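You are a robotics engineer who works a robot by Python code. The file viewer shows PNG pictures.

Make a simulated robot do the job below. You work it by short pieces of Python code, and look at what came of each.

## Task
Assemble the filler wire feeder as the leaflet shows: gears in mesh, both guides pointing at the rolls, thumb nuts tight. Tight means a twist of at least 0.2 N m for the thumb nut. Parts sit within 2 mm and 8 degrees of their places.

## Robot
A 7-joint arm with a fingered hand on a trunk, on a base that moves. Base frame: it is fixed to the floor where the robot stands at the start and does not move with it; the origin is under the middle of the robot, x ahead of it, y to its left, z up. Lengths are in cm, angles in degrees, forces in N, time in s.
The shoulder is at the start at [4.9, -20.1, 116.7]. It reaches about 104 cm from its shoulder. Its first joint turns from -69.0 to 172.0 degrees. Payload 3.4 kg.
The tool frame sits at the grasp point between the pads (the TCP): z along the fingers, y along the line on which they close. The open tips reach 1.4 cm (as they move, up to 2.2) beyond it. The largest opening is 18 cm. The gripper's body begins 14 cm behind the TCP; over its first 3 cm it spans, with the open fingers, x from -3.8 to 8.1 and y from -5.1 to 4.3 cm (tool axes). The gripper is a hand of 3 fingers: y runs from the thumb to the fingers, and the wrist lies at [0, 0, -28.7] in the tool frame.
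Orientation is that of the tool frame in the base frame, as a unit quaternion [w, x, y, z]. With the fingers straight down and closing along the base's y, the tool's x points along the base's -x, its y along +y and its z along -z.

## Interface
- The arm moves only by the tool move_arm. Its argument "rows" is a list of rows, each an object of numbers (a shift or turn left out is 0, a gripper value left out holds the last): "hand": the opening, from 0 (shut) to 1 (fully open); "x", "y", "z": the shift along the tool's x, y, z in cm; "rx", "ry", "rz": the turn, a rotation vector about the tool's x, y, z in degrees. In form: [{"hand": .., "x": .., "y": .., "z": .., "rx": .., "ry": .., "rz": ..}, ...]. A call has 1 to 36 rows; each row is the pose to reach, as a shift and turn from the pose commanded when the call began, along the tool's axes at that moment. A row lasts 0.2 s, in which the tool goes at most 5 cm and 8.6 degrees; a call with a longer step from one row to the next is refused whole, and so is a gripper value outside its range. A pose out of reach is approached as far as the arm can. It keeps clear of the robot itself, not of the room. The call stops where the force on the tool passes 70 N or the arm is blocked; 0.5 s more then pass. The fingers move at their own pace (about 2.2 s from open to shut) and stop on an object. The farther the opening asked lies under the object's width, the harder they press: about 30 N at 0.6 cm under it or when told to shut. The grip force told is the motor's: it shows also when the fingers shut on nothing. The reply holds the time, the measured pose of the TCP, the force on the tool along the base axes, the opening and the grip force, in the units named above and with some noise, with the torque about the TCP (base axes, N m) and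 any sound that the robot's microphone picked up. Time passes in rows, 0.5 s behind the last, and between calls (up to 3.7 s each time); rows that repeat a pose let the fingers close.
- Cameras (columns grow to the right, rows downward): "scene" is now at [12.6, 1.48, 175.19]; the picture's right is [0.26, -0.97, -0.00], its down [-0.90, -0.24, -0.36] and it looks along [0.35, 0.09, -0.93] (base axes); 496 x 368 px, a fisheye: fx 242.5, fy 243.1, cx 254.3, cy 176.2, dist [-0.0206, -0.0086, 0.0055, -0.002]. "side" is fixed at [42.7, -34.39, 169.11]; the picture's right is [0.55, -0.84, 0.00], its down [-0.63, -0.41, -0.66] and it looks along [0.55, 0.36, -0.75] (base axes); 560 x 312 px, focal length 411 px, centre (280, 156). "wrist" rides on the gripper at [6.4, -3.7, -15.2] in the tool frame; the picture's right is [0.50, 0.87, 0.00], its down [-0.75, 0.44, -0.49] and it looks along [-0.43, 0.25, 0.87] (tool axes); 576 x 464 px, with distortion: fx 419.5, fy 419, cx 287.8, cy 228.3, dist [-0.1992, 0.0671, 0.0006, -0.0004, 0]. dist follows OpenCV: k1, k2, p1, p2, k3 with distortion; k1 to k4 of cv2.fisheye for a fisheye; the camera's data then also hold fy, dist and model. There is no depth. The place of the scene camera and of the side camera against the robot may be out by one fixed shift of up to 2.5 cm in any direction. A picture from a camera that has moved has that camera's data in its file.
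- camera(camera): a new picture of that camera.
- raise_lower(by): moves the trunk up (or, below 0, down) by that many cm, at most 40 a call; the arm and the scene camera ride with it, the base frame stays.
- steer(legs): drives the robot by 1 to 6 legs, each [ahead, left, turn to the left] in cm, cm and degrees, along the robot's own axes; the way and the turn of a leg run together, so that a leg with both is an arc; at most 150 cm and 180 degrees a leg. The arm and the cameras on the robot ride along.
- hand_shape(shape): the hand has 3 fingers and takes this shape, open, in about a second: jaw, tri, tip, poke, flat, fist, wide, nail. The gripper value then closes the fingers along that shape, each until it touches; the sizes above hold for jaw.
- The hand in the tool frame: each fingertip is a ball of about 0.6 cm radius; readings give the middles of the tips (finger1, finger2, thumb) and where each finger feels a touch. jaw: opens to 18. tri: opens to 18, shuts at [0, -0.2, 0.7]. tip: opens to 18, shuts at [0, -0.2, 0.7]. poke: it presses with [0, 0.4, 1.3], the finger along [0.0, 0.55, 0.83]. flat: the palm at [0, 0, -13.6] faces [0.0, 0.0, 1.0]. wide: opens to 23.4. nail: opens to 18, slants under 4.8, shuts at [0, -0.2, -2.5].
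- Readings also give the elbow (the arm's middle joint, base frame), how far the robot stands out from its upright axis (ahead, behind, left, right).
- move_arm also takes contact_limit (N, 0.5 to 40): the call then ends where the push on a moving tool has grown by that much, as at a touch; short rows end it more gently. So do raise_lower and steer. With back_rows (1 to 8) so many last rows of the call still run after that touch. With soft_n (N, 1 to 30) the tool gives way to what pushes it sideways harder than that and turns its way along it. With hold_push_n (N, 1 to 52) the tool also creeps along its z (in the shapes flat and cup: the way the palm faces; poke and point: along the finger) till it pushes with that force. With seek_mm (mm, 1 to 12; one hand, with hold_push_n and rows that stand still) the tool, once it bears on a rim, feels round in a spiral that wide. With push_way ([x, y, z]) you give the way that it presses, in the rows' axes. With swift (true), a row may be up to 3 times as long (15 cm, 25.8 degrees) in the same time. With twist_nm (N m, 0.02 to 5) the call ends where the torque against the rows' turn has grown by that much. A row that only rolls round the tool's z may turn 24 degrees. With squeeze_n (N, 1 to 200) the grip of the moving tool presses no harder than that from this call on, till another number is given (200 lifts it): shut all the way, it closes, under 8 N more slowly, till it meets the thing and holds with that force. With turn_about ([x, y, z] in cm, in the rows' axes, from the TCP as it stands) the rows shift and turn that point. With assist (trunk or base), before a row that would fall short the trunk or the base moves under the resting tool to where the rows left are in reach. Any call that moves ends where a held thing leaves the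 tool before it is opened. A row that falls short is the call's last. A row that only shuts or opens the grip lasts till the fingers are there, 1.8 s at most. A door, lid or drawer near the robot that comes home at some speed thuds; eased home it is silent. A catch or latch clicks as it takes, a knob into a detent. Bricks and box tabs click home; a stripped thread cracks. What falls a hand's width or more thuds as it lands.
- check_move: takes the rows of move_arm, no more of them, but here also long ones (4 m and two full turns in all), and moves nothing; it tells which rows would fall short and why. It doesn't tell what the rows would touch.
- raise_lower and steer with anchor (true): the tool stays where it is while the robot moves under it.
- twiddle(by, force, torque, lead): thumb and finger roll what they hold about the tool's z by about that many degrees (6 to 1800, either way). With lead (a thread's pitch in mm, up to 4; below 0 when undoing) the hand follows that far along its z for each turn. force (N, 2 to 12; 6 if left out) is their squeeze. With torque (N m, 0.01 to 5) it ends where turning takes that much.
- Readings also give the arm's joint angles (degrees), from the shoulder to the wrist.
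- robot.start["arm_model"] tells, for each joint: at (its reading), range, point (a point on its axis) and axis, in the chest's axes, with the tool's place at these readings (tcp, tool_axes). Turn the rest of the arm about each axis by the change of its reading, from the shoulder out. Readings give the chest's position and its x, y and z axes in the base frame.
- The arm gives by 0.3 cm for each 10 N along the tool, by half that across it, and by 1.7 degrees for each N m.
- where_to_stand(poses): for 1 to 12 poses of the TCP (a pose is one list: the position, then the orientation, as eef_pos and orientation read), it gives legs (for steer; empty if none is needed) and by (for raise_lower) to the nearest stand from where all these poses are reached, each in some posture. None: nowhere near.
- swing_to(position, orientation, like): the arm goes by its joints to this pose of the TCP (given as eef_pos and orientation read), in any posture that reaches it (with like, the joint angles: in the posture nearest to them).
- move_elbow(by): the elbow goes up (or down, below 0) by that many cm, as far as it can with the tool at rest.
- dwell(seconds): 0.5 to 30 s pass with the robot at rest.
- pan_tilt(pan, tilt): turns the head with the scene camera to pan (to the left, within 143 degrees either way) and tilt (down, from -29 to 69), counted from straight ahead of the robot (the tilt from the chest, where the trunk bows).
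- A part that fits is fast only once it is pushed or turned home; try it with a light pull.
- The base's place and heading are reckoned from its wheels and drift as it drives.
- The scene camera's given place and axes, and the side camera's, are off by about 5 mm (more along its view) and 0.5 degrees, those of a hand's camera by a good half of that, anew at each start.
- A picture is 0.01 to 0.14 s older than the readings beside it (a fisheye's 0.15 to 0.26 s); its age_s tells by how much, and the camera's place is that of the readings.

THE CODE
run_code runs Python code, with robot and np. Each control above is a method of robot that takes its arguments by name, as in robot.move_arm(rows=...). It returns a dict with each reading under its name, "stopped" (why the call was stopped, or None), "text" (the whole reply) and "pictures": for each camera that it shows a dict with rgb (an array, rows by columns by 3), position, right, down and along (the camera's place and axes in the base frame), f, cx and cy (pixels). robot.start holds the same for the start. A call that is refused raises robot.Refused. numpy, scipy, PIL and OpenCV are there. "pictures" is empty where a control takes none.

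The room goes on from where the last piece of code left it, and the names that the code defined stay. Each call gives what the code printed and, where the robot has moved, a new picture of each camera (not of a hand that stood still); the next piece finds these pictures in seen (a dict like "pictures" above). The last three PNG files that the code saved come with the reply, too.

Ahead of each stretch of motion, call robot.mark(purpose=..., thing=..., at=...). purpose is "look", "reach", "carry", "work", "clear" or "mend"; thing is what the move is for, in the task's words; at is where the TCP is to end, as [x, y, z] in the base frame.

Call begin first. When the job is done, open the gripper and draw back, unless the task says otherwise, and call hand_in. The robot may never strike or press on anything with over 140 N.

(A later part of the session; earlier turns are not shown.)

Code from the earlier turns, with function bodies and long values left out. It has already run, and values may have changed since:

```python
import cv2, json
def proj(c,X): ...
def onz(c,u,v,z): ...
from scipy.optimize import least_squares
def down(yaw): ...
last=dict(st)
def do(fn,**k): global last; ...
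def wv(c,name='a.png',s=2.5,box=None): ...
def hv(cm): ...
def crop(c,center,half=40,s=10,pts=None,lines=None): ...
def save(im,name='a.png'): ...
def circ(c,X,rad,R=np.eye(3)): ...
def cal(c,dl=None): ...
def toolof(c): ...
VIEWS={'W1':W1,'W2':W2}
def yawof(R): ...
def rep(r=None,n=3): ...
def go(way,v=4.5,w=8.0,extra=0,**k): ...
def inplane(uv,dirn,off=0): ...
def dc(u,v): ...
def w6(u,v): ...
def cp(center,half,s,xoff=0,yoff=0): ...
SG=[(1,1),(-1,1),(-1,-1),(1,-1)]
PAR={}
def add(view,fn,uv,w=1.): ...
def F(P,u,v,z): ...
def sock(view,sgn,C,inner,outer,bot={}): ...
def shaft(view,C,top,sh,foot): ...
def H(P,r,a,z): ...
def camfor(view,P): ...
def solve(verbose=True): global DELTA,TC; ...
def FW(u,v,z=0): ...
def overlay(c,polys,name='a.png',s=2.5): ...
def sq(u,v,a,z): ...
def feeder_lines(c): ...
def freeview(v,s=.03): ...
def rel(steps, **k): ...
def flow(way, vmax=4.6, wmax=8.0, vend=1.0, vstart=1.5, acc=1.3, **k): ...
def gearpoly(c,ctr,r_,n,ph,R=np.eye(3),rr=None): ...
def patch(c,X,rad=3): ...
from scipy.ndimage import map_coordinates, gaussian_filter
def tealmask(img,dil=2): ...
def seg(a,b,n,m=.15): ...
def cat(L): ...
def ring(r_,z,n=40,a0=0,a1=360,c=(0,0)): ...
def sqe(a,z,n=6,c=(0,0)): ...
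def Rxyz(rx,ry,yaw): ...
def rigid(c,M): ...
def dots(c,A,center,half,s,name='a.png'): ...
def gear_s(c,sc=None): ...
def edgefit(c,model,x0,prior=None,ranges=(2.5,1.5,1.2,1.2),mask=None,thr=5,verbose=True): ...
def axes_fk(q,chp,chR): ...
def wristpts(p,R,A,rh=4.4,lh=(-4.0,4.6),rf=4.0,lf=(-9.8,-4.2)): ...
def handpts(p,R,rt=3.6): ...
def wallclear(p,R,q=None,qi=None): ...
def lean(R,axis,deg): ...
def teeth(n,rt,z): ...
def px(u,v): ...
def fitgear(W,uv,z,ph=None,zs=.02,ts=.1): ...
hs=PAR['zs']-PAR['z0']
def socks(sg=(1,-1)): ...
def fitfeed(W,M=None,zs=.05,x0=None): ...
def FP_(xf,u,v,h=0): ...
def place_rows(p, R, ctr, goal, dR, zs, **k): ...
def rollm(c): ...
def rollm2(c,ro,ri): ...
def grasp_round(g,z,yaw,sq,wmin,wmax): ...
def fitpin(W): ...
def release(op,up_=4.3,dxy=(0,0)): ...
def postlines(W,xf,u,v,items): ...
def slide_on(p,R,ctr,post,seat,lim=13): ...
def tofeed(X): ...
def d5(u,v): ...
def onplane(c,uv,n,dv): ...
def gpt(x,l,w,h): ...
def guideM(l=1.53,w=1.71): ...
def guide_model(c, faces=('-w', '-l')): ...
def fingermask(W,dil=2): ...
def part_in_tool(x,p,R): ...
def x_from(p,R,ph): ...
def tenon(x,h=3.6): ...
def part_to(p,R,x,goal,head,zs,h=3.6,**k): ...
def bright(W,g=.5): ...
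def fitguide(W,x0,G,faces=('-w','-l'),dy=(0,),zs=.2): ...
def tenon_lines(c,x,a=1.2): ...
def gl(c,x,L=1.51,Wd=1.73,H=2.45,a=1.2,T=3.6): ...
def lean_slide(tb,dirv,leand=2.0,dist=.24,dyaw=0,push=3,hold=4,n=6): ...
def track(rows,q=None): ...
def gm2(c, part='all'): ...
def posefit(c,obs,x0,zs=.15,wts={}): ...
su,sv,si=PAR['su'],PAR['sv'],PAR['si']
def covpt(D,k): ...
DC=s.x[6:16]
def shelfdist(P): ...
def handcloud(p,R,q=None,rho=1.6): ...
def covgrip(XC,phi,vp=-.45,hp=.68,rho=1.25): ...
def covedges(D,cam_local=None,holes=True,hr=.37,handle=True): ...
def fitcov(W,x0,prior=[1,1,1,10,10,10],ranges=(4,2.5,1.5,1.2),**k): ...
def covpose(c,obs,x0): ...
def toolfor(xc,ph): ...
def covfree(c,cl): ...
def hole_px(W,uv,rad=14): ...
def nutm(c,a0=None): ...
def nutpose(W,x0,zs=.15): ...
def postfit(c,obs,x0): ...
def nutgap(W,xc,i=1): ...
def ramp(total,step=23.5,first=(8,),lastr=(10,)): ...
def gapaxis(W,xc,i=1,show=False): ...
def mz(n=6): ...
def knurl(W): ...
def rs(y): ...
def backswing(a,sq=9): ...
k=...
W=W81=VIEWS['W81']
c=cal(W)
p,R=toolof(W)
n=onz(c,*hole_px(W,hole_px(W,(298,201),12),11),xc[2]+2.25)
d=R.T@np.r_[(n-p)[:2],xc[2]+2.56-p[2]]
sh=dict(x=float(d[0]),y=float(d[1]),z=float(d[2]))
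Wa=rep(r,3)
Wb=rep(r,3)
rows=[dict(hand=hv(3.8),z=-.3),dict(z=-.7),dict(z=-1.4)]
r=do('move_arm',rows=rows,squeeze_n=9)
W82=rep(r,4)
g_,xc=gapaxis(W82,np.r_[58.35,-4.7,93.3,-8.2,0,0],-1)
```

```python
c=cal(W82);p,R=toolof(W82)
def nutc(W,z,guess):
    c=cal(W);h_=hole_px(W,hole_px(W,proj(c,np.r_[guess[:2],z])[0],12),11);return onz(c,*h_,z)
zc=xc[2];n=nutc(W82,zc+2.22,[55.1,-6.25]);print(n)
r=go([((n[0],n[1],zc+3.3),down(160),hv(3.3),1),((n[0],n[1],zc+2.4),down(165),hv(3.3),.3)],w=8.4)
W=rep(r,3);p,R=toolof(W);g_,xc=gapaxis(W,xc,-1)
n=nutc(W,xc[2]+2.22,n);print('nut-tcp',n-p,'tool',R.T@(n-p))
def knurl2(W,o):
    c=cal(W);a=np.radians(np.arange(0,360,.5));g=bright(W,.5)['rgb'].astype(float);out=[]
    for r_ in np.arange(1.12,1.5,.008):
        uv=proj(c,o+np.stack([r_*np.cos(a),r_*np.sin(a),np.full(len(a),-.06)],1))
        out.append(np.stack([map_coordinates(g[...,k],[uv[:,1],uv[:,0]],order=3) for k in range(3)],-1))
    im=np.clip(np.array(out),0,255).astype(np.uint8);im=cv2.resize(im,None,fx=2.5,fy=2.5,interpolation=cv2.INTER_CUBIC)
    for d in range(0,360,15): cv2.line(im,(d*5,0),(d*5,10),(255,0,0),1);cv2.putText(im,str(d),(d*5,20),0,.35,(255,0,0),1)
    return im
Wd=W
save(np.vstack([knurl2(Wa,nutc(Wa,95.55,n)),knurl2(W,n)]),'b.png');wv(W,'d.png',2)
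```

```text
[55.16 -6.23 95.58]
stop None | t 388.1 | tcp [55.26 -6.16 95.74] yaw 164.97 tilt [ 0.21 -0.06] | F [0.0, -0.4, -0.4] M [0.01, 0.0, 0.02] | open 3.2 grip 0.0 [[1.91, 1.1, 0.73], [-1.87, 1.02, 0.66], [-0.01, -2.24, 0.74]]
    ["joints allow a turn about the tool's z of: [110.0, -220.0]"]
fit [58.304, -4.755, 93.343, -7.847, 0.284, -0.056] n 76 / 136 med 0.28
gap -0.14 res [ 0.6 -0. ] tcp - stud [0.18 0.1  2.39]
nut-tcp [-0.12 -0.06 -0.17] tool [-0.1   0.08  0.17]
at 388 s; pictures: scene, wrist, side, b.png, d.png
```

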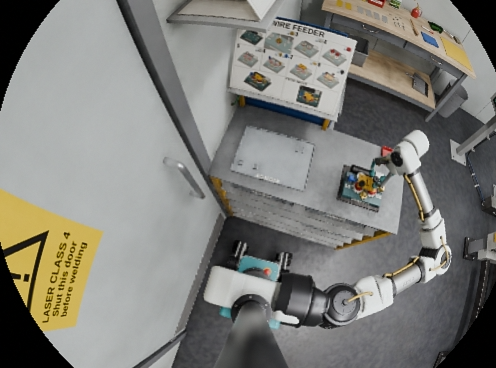

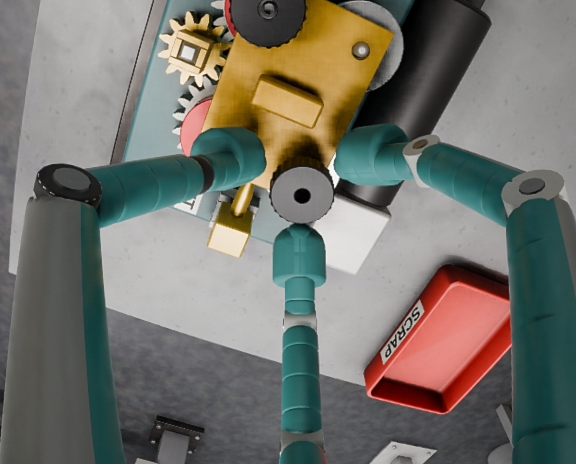

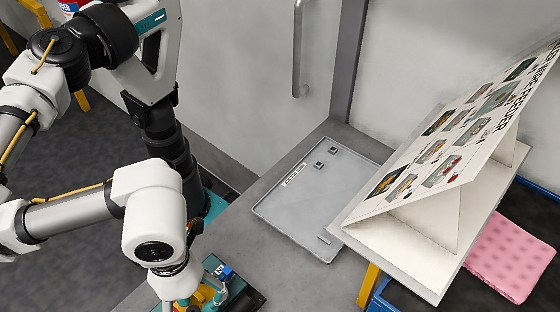

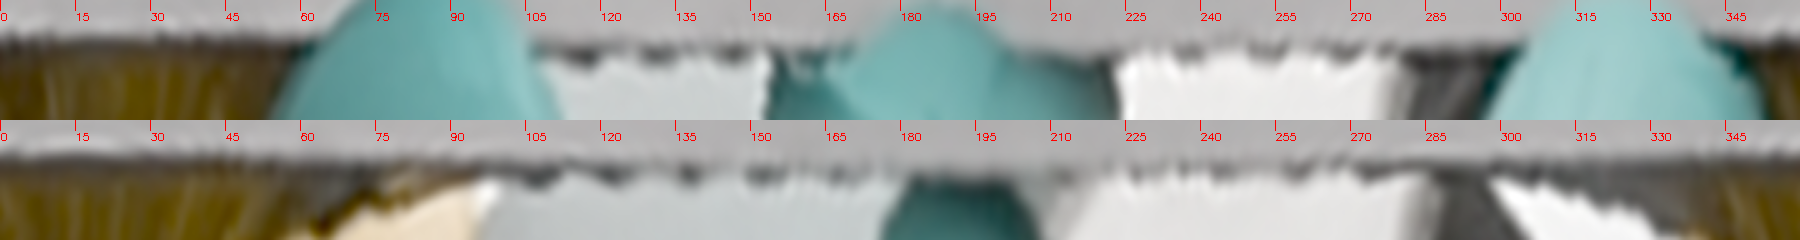

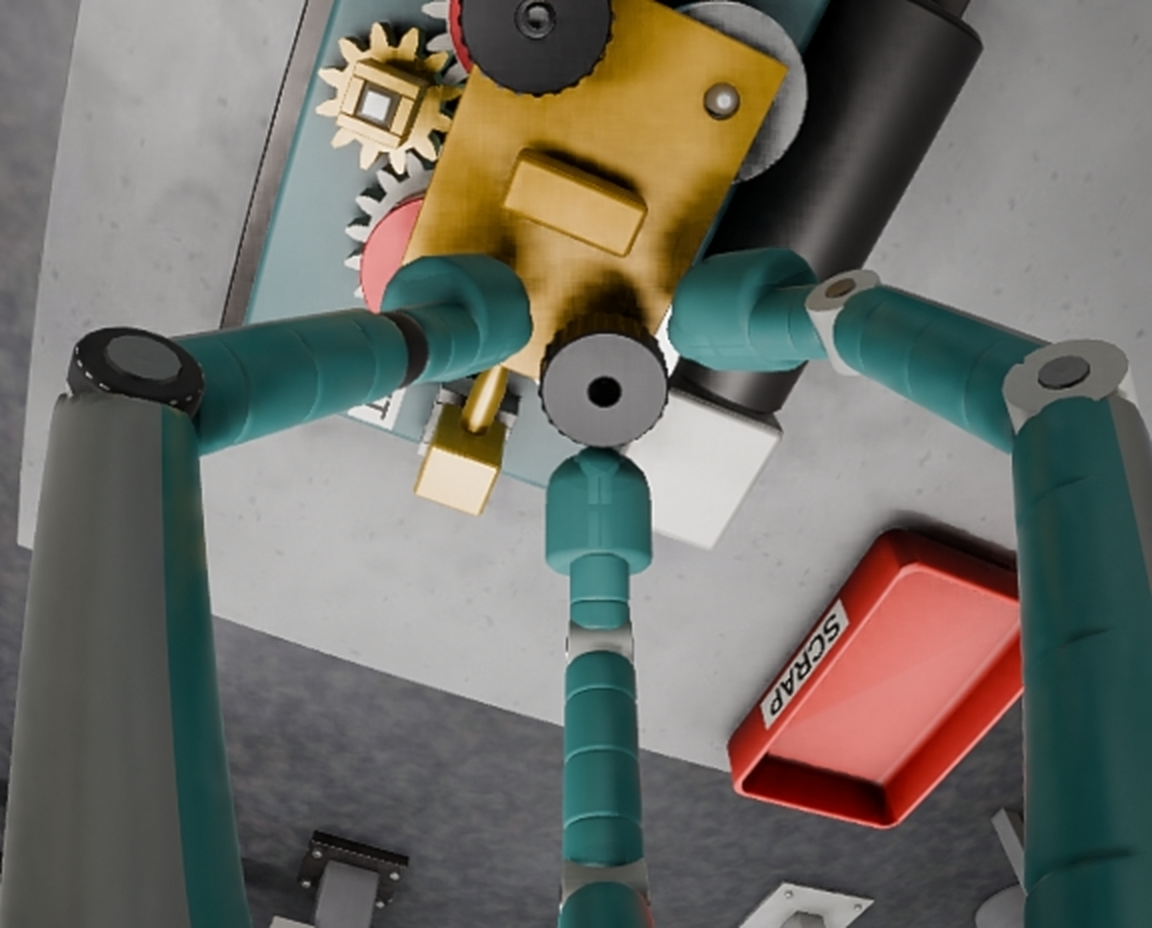

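```python
robot.mark(purpose='work',thing='second thumb nut',at=[55.2,-6.2,95.74])
r=do('move_arm',rows=[dict(hand=0.0)]*3,squeeze_n=25);We=rep(r,2)
assert 1.8<r['opening']<2.6
r=do('move_arm',rows=[dict(rz=float(a)) for a in (2,5,8,11,14,16)],twist_nm=0.33);Wf=rep(r,3)
save(np.vstack([knurl2(We,nutc(We,95.55,n)),knurl2(Wf,nutc(Wf,95.55,n))]),'b.png')
```

```text
stop None | t 389.5 | tcp [55.18 -6.12 95.66] yaw 165.09 tilt [ 0.15 -0.06] | F [1.0, 3.4, -0.4] M [0.0, -0.02, -0.03] | open 2.22 grip 24.9 [[1.41, 0.81, 0.58], [-1.41, 0.86, 0.59], [0.03, -1.41, 0.56]]
    ['mean force: [0.04, 1.5, 0.18]', 'touch: [[1.22, 0.67, 0.58], [-1.13, 0.74, 0.58], [-0.06, -1.05, 0.62]]', "joints allow a turn about the tool's z of: [110.0, -220.0]"]
stop None | t 391.3 | tcp [55.3  -6.25 95.58] yaw 149.34 tilt [ 0.13 -0.  ] | F [2.0, 1.8, -0.2] M [0.01, 0.04, 0.12] | open 2.19 grip 25.1 [[1.57, 0.52, 0.62], [-1.17, 1.05, 0.67], [-0.03, -1.45, 0.58]]
    ['touch: [[1.1, 0.37, 0.65], [-1.01, 0.92, 0.73], [0.03, -1.25, 0.6]]', "joints allow a turn about the tool's z of: [100.0, -240.0]"]
at 391 s; pictures: scene, wrist, side, b.png
```

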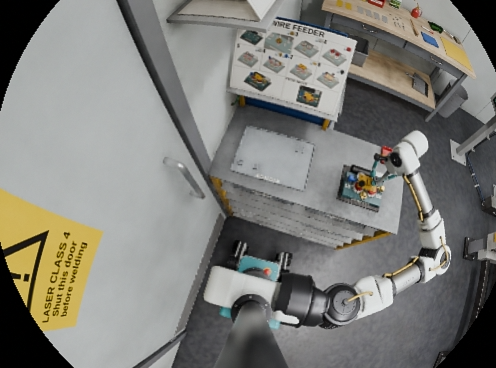

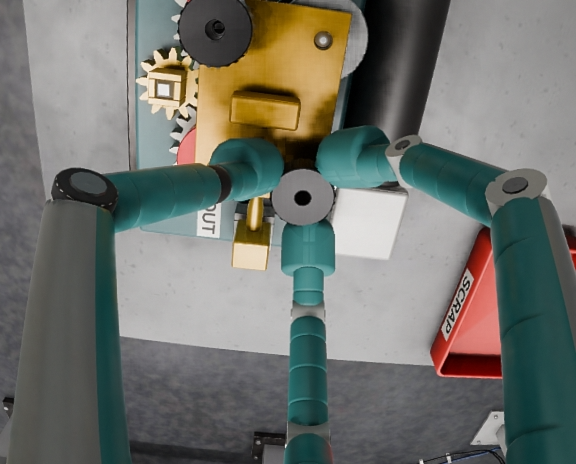

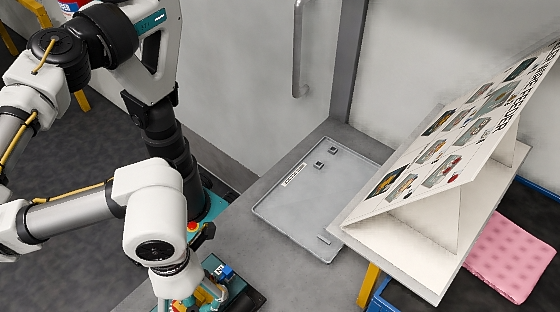

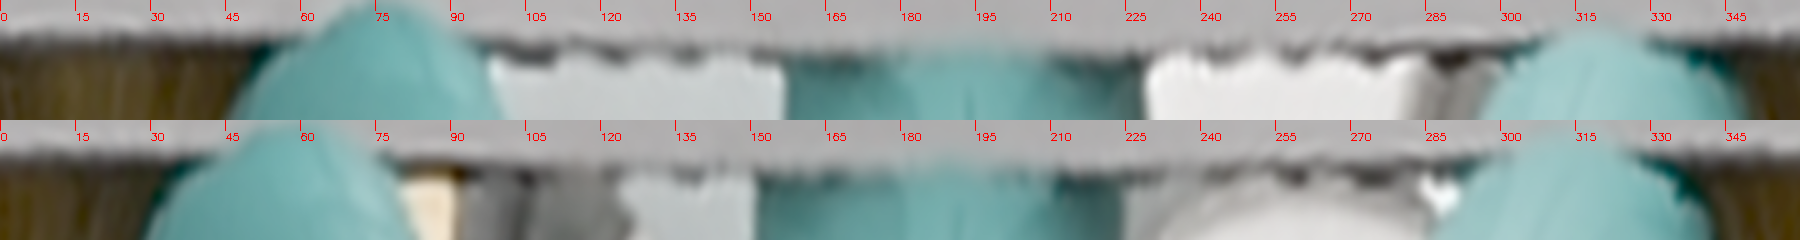

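```python
r=do('move_arm',rows=[dict(rz=float(a)) for a in (2.5,5,7.5)],twist_nm=0.24,contact_limit=8);Wg=rep(r,3)
save(np.vstack([knurl2(w_,nutc(w_,95.55,n)) for w_ in(We,Wf,Wg)]),'b.png')
save(np.hstack([crop(bright(cal(w_),.6),(302,190),64,5) for w_ in(We,Wf,Wg)]),'c.png')
```

```text
stop None | t 392.5 | tcp [55.35 -6.24 95.69] yaw 142.37 tilt [0.09 0.04] | F [4.4, -0.9, 0.4] M [0.02, 0.06, 0.31] | open 2.19 grip 24.7 [[1.48, 0.62, 0.59], [-1.35, 1.14, 0.75], [-0.03, -1.45, 0.58]]
    ['touch: [[1.1, 0.53, 0.64], [-1.25, 0.87, 0.61], [-0.03, -1.15, 0.68]]', "joints allow a turn about the tool's z of: [90.0, -250.0]"]
at 393 s; pictures: scene, wrist, side, b.png, c.png
```

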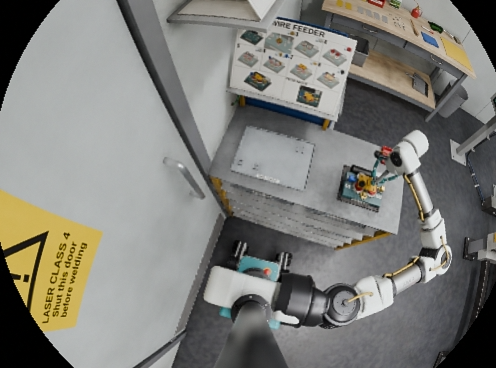

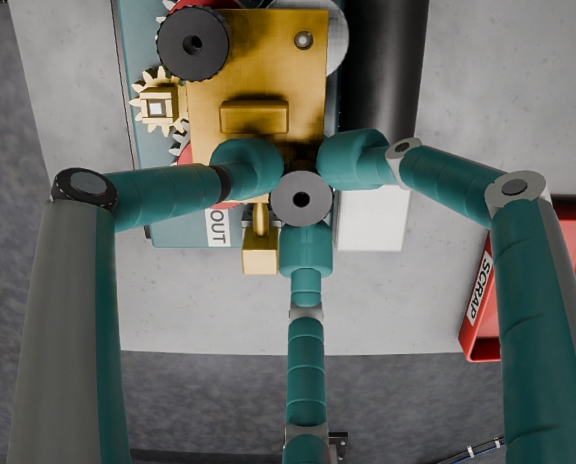

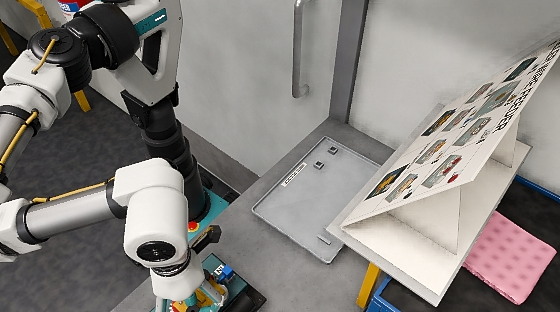

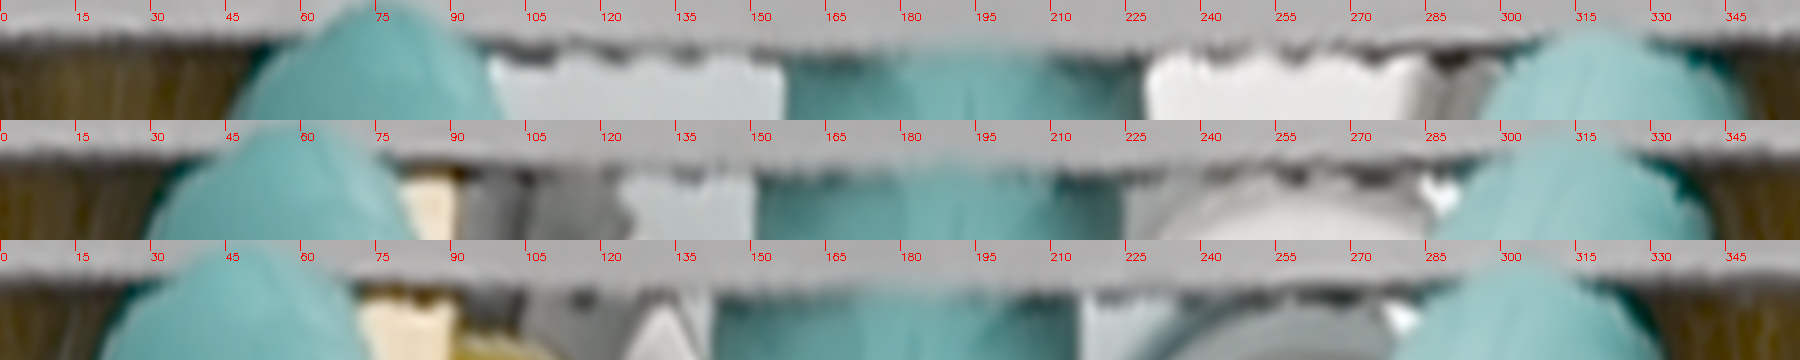

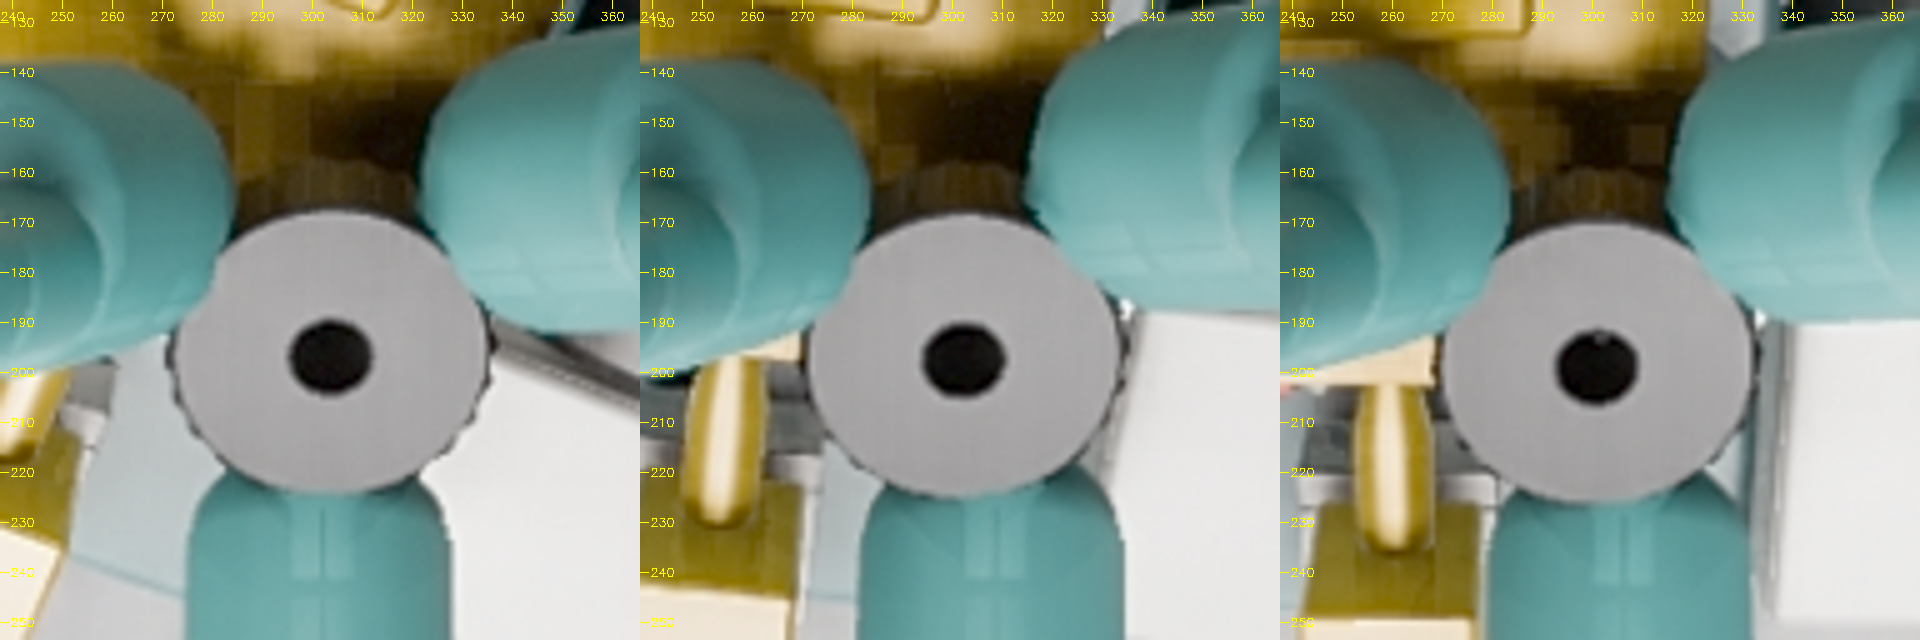

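```python
r=do('dwell',seconds=0.5);print(r['moment'],r['contact_force'],r['fingertips'])
assert r['moment'][2]>.23
robot.mark(purpose='clear',thing='second thumb nut',at=[63,-1.5,107])
r=rel([(0,0,0,0,hv(3.3),1),(0,0,.8,0,hv(3.3),.8),(0,0,2.6,0,hv(3.6),1.8)],squeeze_n=10);rep(r,1)
r=flow([((57,-5.2,102.5),142,hv(10)),((63,-1.5,107),142,1.0)],vstart=1.8,vend=.8)
W83=rep(r,5);VIEWS['W83']=W83
wv(W83,'d.png')
```

```text
[0.02, -0.08, -0.06] [20.9, -2.1, -0.4] [[0.24, -0.39, 0.18], [-0.64, -1.53, -0.2], [0.01, -0.76, 0.41]]
Traceback (most recent call last):
  File "code159", line 2, in <module>
    assert r['moment'][2]>.23
           ^^^^^^^^^^^^^^^^^^
AssertionError
at 393 s; pictures: scene, wrist, side
```

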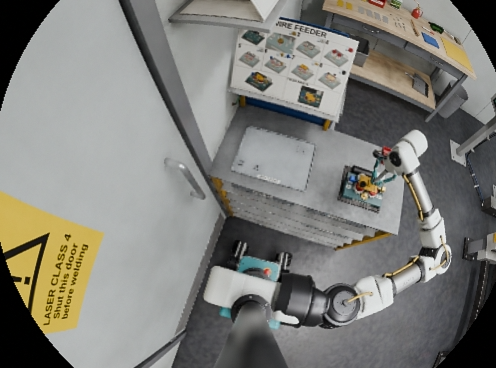

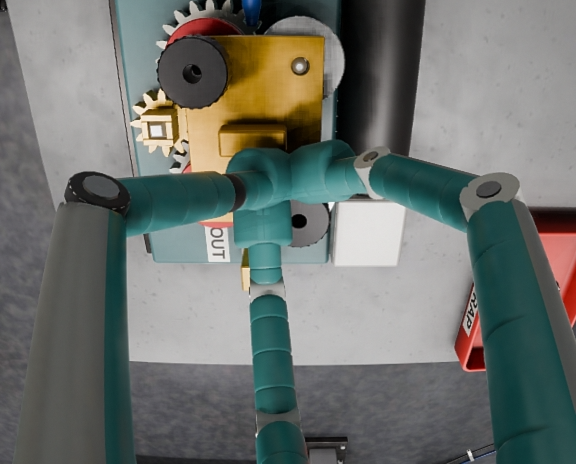

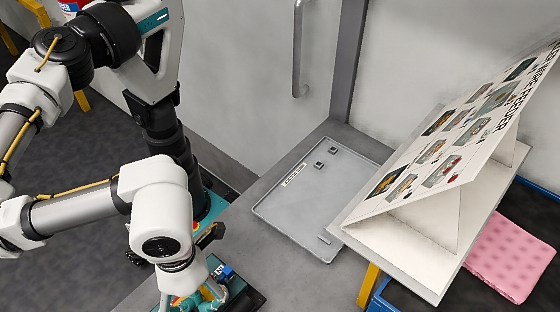

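```python
robot.mark(purpose='mend',thing='second thumb nut',at=[55.2,-6.2,97.3])
rows=[dict(hand=hv(3.8),z=-.3),dict(z=-.7),dict(z=-1.4)]
r=do('move_arm',rows=rows,squeeze_n=9);W84=rep(r,6);VIEWS['W84']=W84
g_,xc=gapaxis(W84,np.r_[58.35,-4.7,93.3,-8.2,0,0],-1)
save(np.vstack([knurl2(w_,nutc(w_,95.55,n)) for w_ in(Wa,W82,Wd,We,Wf,Wg,W84)]),'b.png')
wv(W84,'d.png',2)
```

```text
stop None | t 394.4 | tcp [54.99 -6.39 97.19] yaw 141.51 tilt [-0.02 -0.17] | F [-0.2, 0.6, -0.2] M [0.0, 0.02, 0.0] | open 3.77 grip 0.0 [[2.1, 1.35, 0.62], [-2.15, 1.11, 0.66], [0.04, -2.53, 0.72]]
    ["joints allow a turn about the tool's z of: [90.0, -250.0]"]
fit [58.422, -4.848, 94.021, -8.635, -0.072, -0.033] n 62 / 136 med 0.18
gap -0.13 res [-1.   0.1] tcp - stud [-0.19 -0.07  3.17]
at 394 s; pictures: scene, wrist, side, b.png, d.png
```

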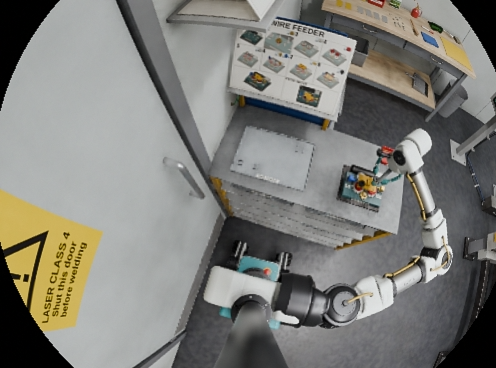

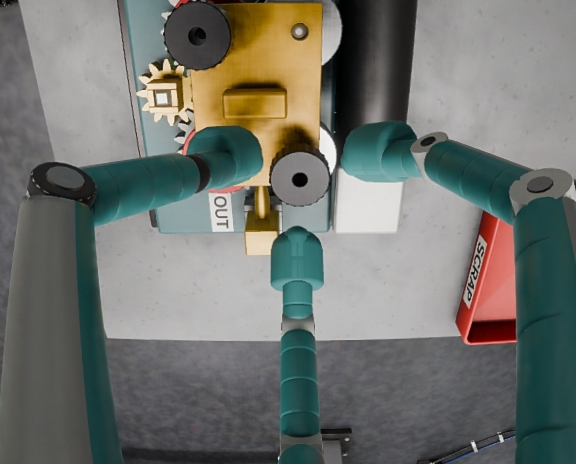

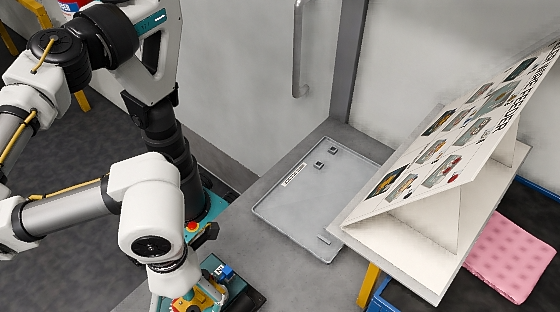

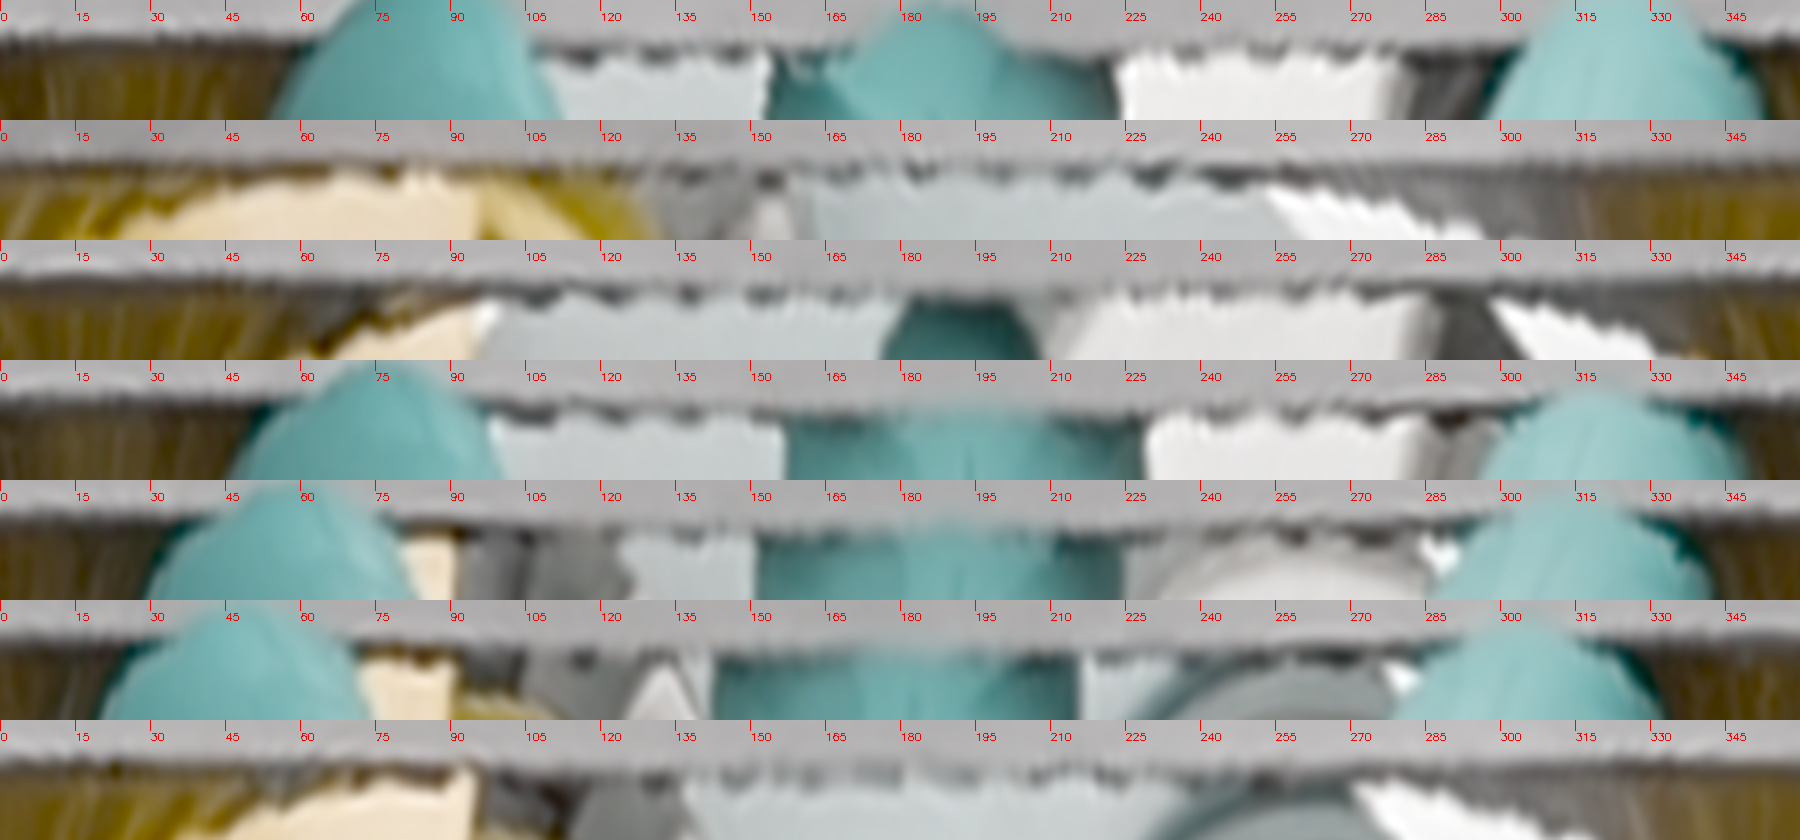

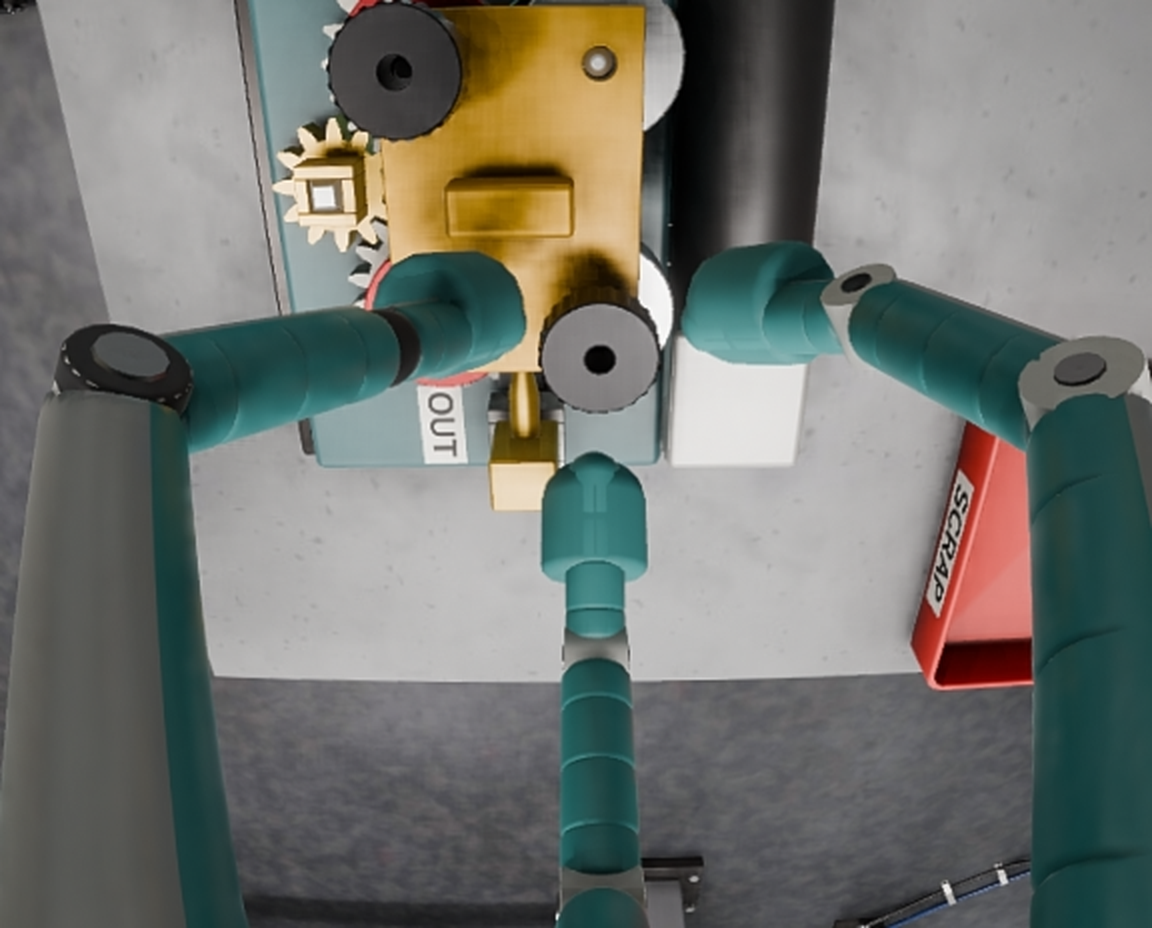

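```python
robot.mark(purpose='clear',thing='second thumb nut',at=[63,-1.5,107])
r=flow([((55.6,-6.0,100.5),142,hv(4.5)),((58.5,-4.2,104.5),142,1.0),((63,-1.5,107),142,1.0)],vstart=1.5,vend=.8)
r=do('dwell',seconds=1.0) if r['opening']<17 else r
W85=rep(r,6);VIEWS['W85']=W85
wv(W85,'d.png')
```

```text
stop None | t 396.3 | tcp [ 63.2   -1.26 107.11] yaw 142.05 tilt [-0.03 -0.22] | F [-0.2, 0.7, 0.3] M [0.0, 0.02, 0.01] | open 17.99 grip 0.2 [[8.29, 4.81, 0.75], [-8.38, 4.85, 0.74], [0.0, -9.63, 0.73]]
    ["joints allow a turn about the tool's z of: [80.0, -260.0]"]
at 396 s; pictures: scene, wrist, side, d.png
```

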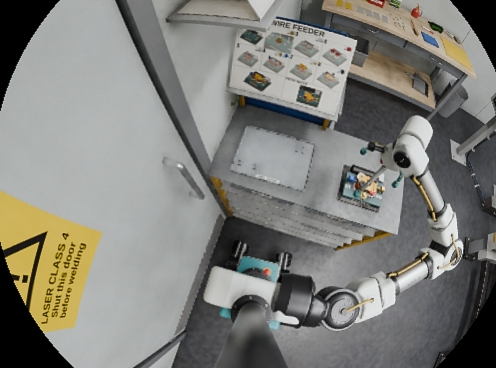

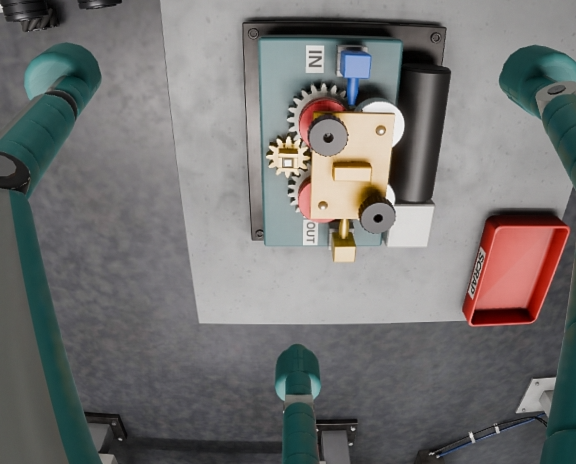

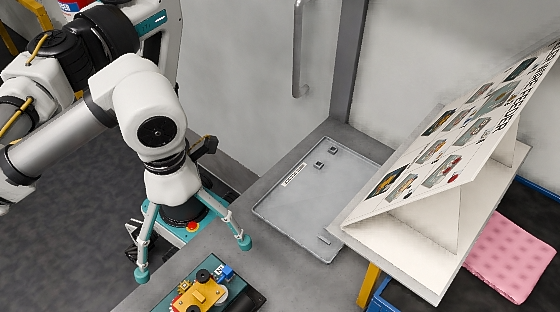

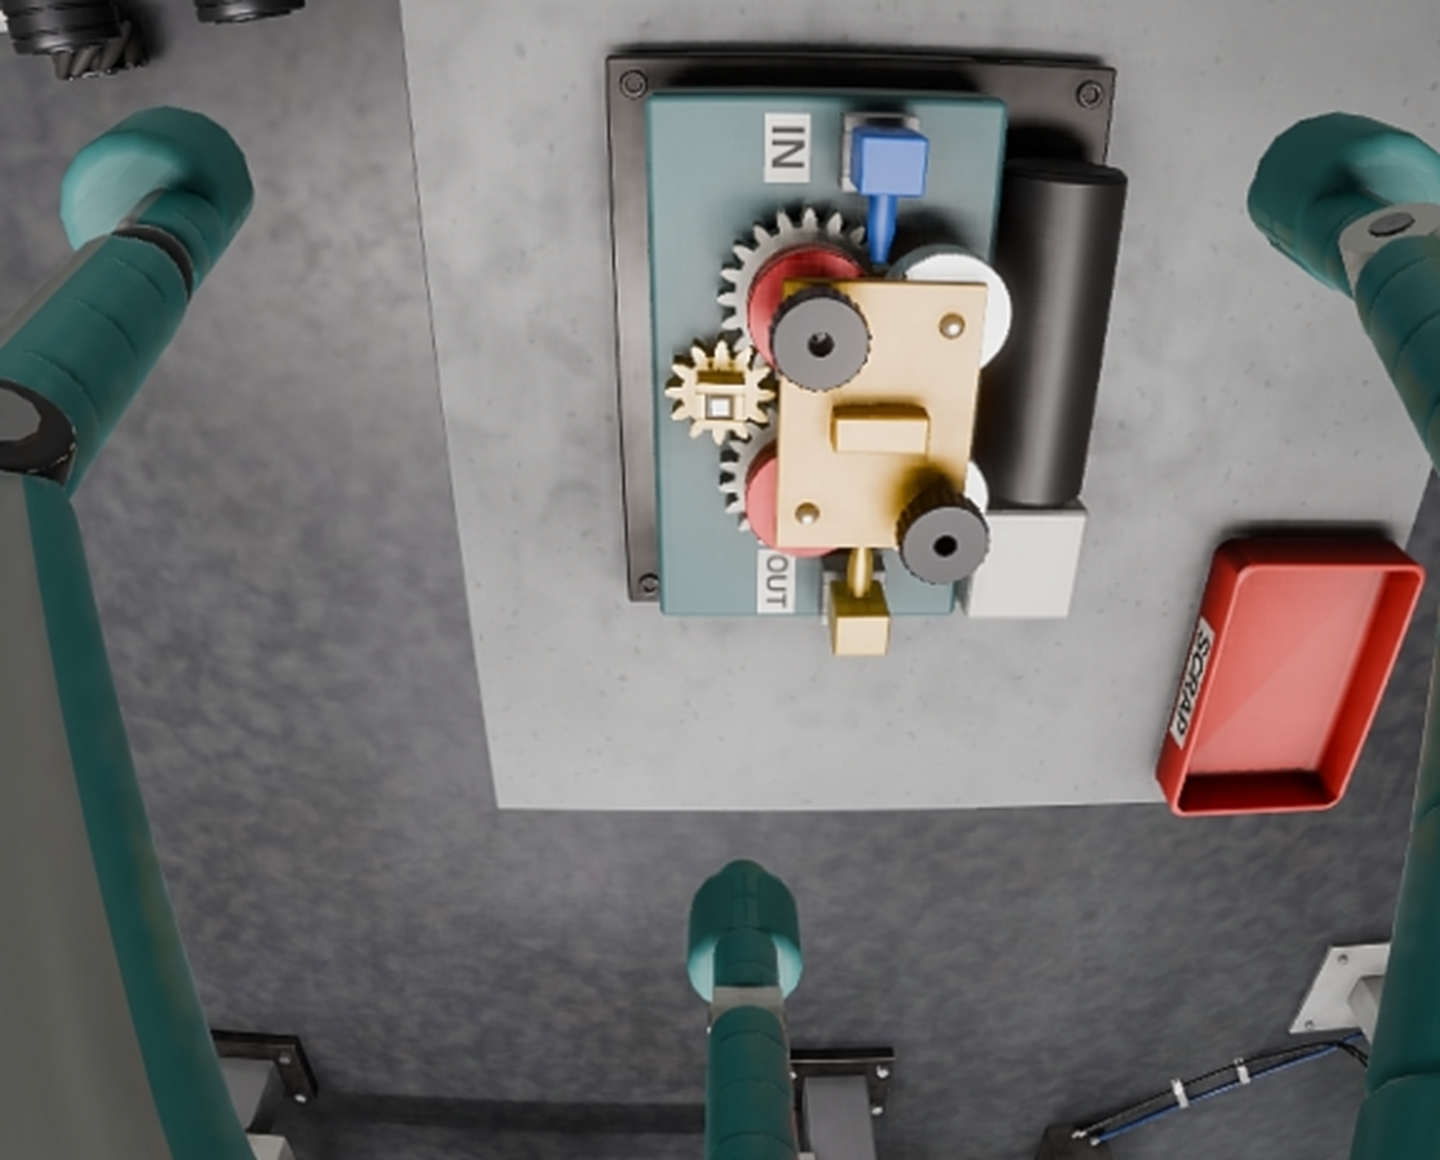

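```python
c=cal(W85)
sh_=onz(c,*px(720,407),PAR['zst']);print(sh_)
M2=cat([sqe(PAR['st'],PAR['zst']-PAR['z0'],8),sqe(PAR['so'],hs,7,(su,sv))])
xf=edgefit(bright(W85,.8),rigid(c,M2),np.r_[sh_[:2],PAR['z0'],PAR['fa'],0,0],prior=[1,1,.1,.3,.05,.05],ranges=(1.5,1.2),thr=3)
vc=(PAR['pv']+PAR['rv'])/2;L=[]
L.append(proj(c,[FP_(xf,i*DC[0],vc+j*DC[1],3.3) for i,j in SG+SG[:1]]))
for i in(1,-1):
    o=FP_(xf,i*PAR['pu'],vc+i*1.94,3.3+2.22);L+=[circ(c,o,1.27),circ(c,o,.31)]
    L.append(proj(c,[FP_(xf,i*su+a*.75,sv+b*.85,hs+2.47) for a,b in SG+SG[:1]]))
    o=FP_(xf,i*PAR['pu'],vc+i*1.94,0)
    h_=hole_px(W85,proj(c,o+[0,0,5.52])[0],7);s=least_squares(lambda z:proj(c,o+[0,0,z[0]])[0]-h_,[5.5]);print('nut top over deck %.2f'%s.x[0],s.fun.round(1))
save(crop(bright(c,.8),(335,155),115,6,lines=L),'b.png')
```

```text
[59.15 -0.16 92.3 ]
fit [59.128, -0.155, 89.965, -7.903, -0.001, 0.001] n 52 / 60 med 0.15
nut top over deck 5.67 [ 0.2 -0.1]
nut top over deck 5.61 [-0.1  0. ]
at 396 s; pictures: b.png
```

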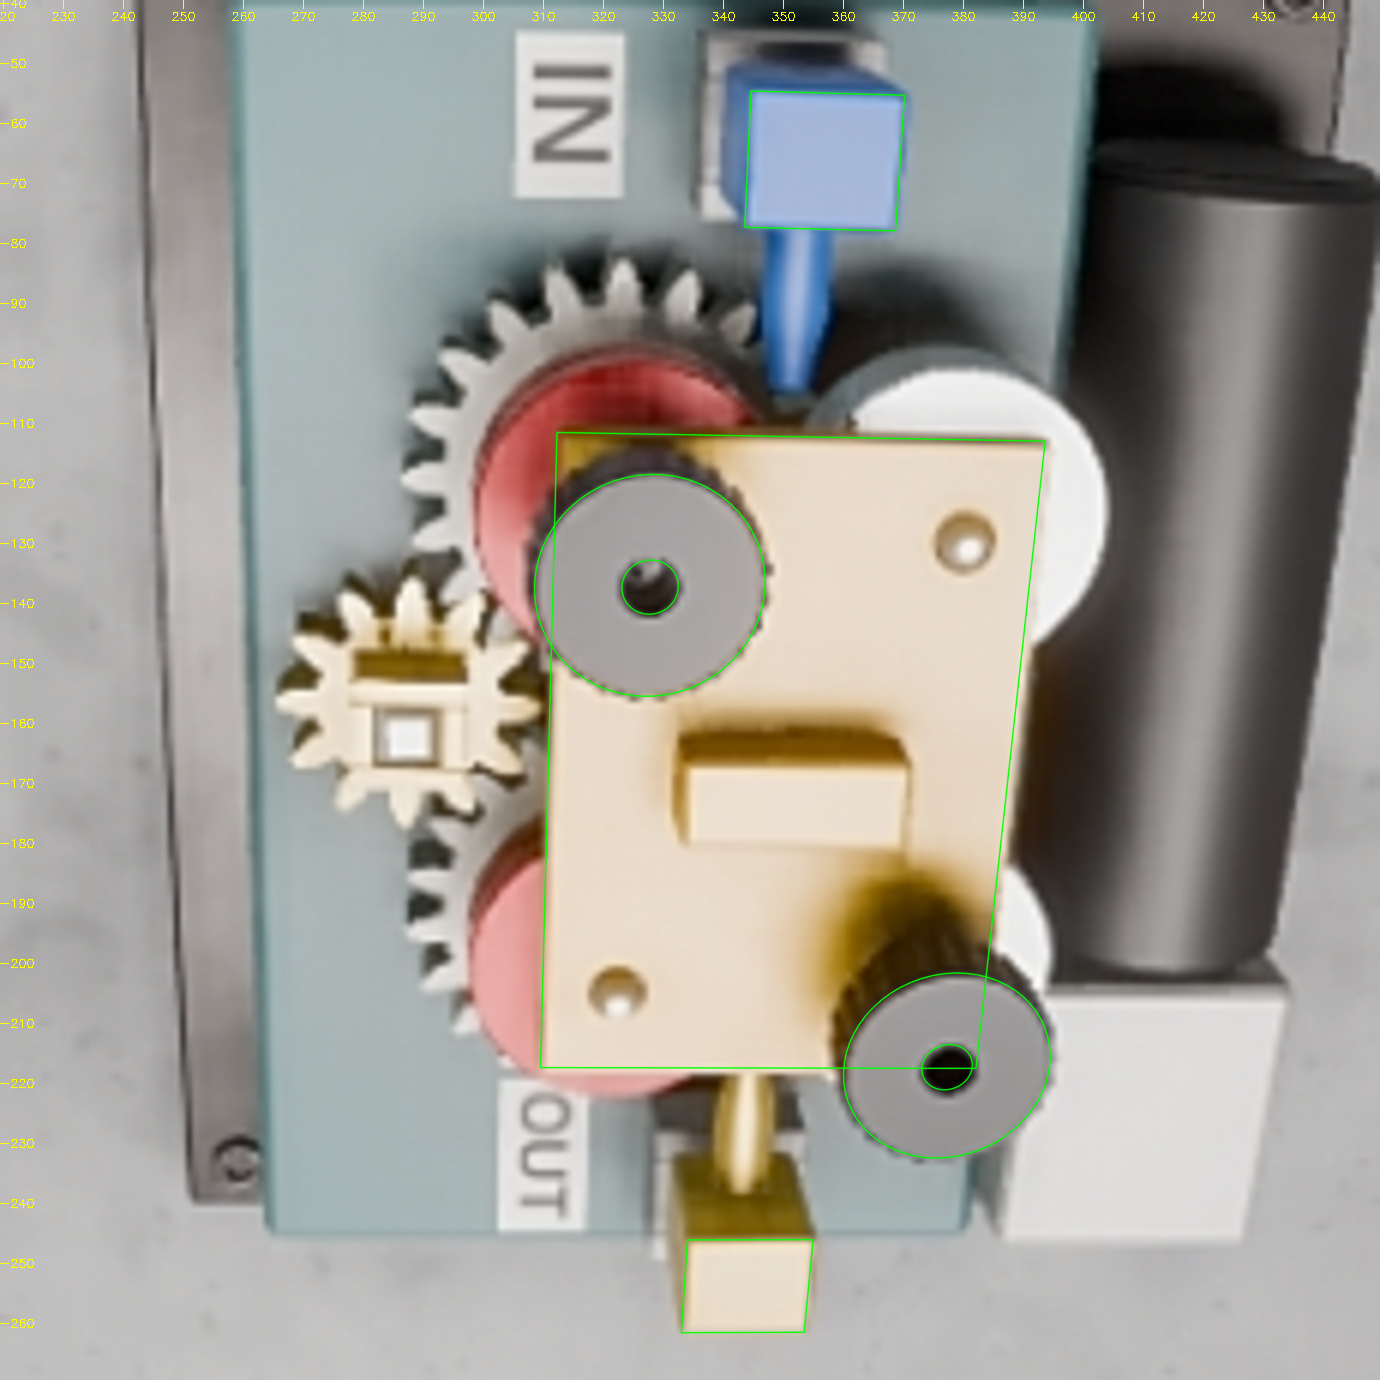

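Request:
hand_in()

```text
Handed in.
```

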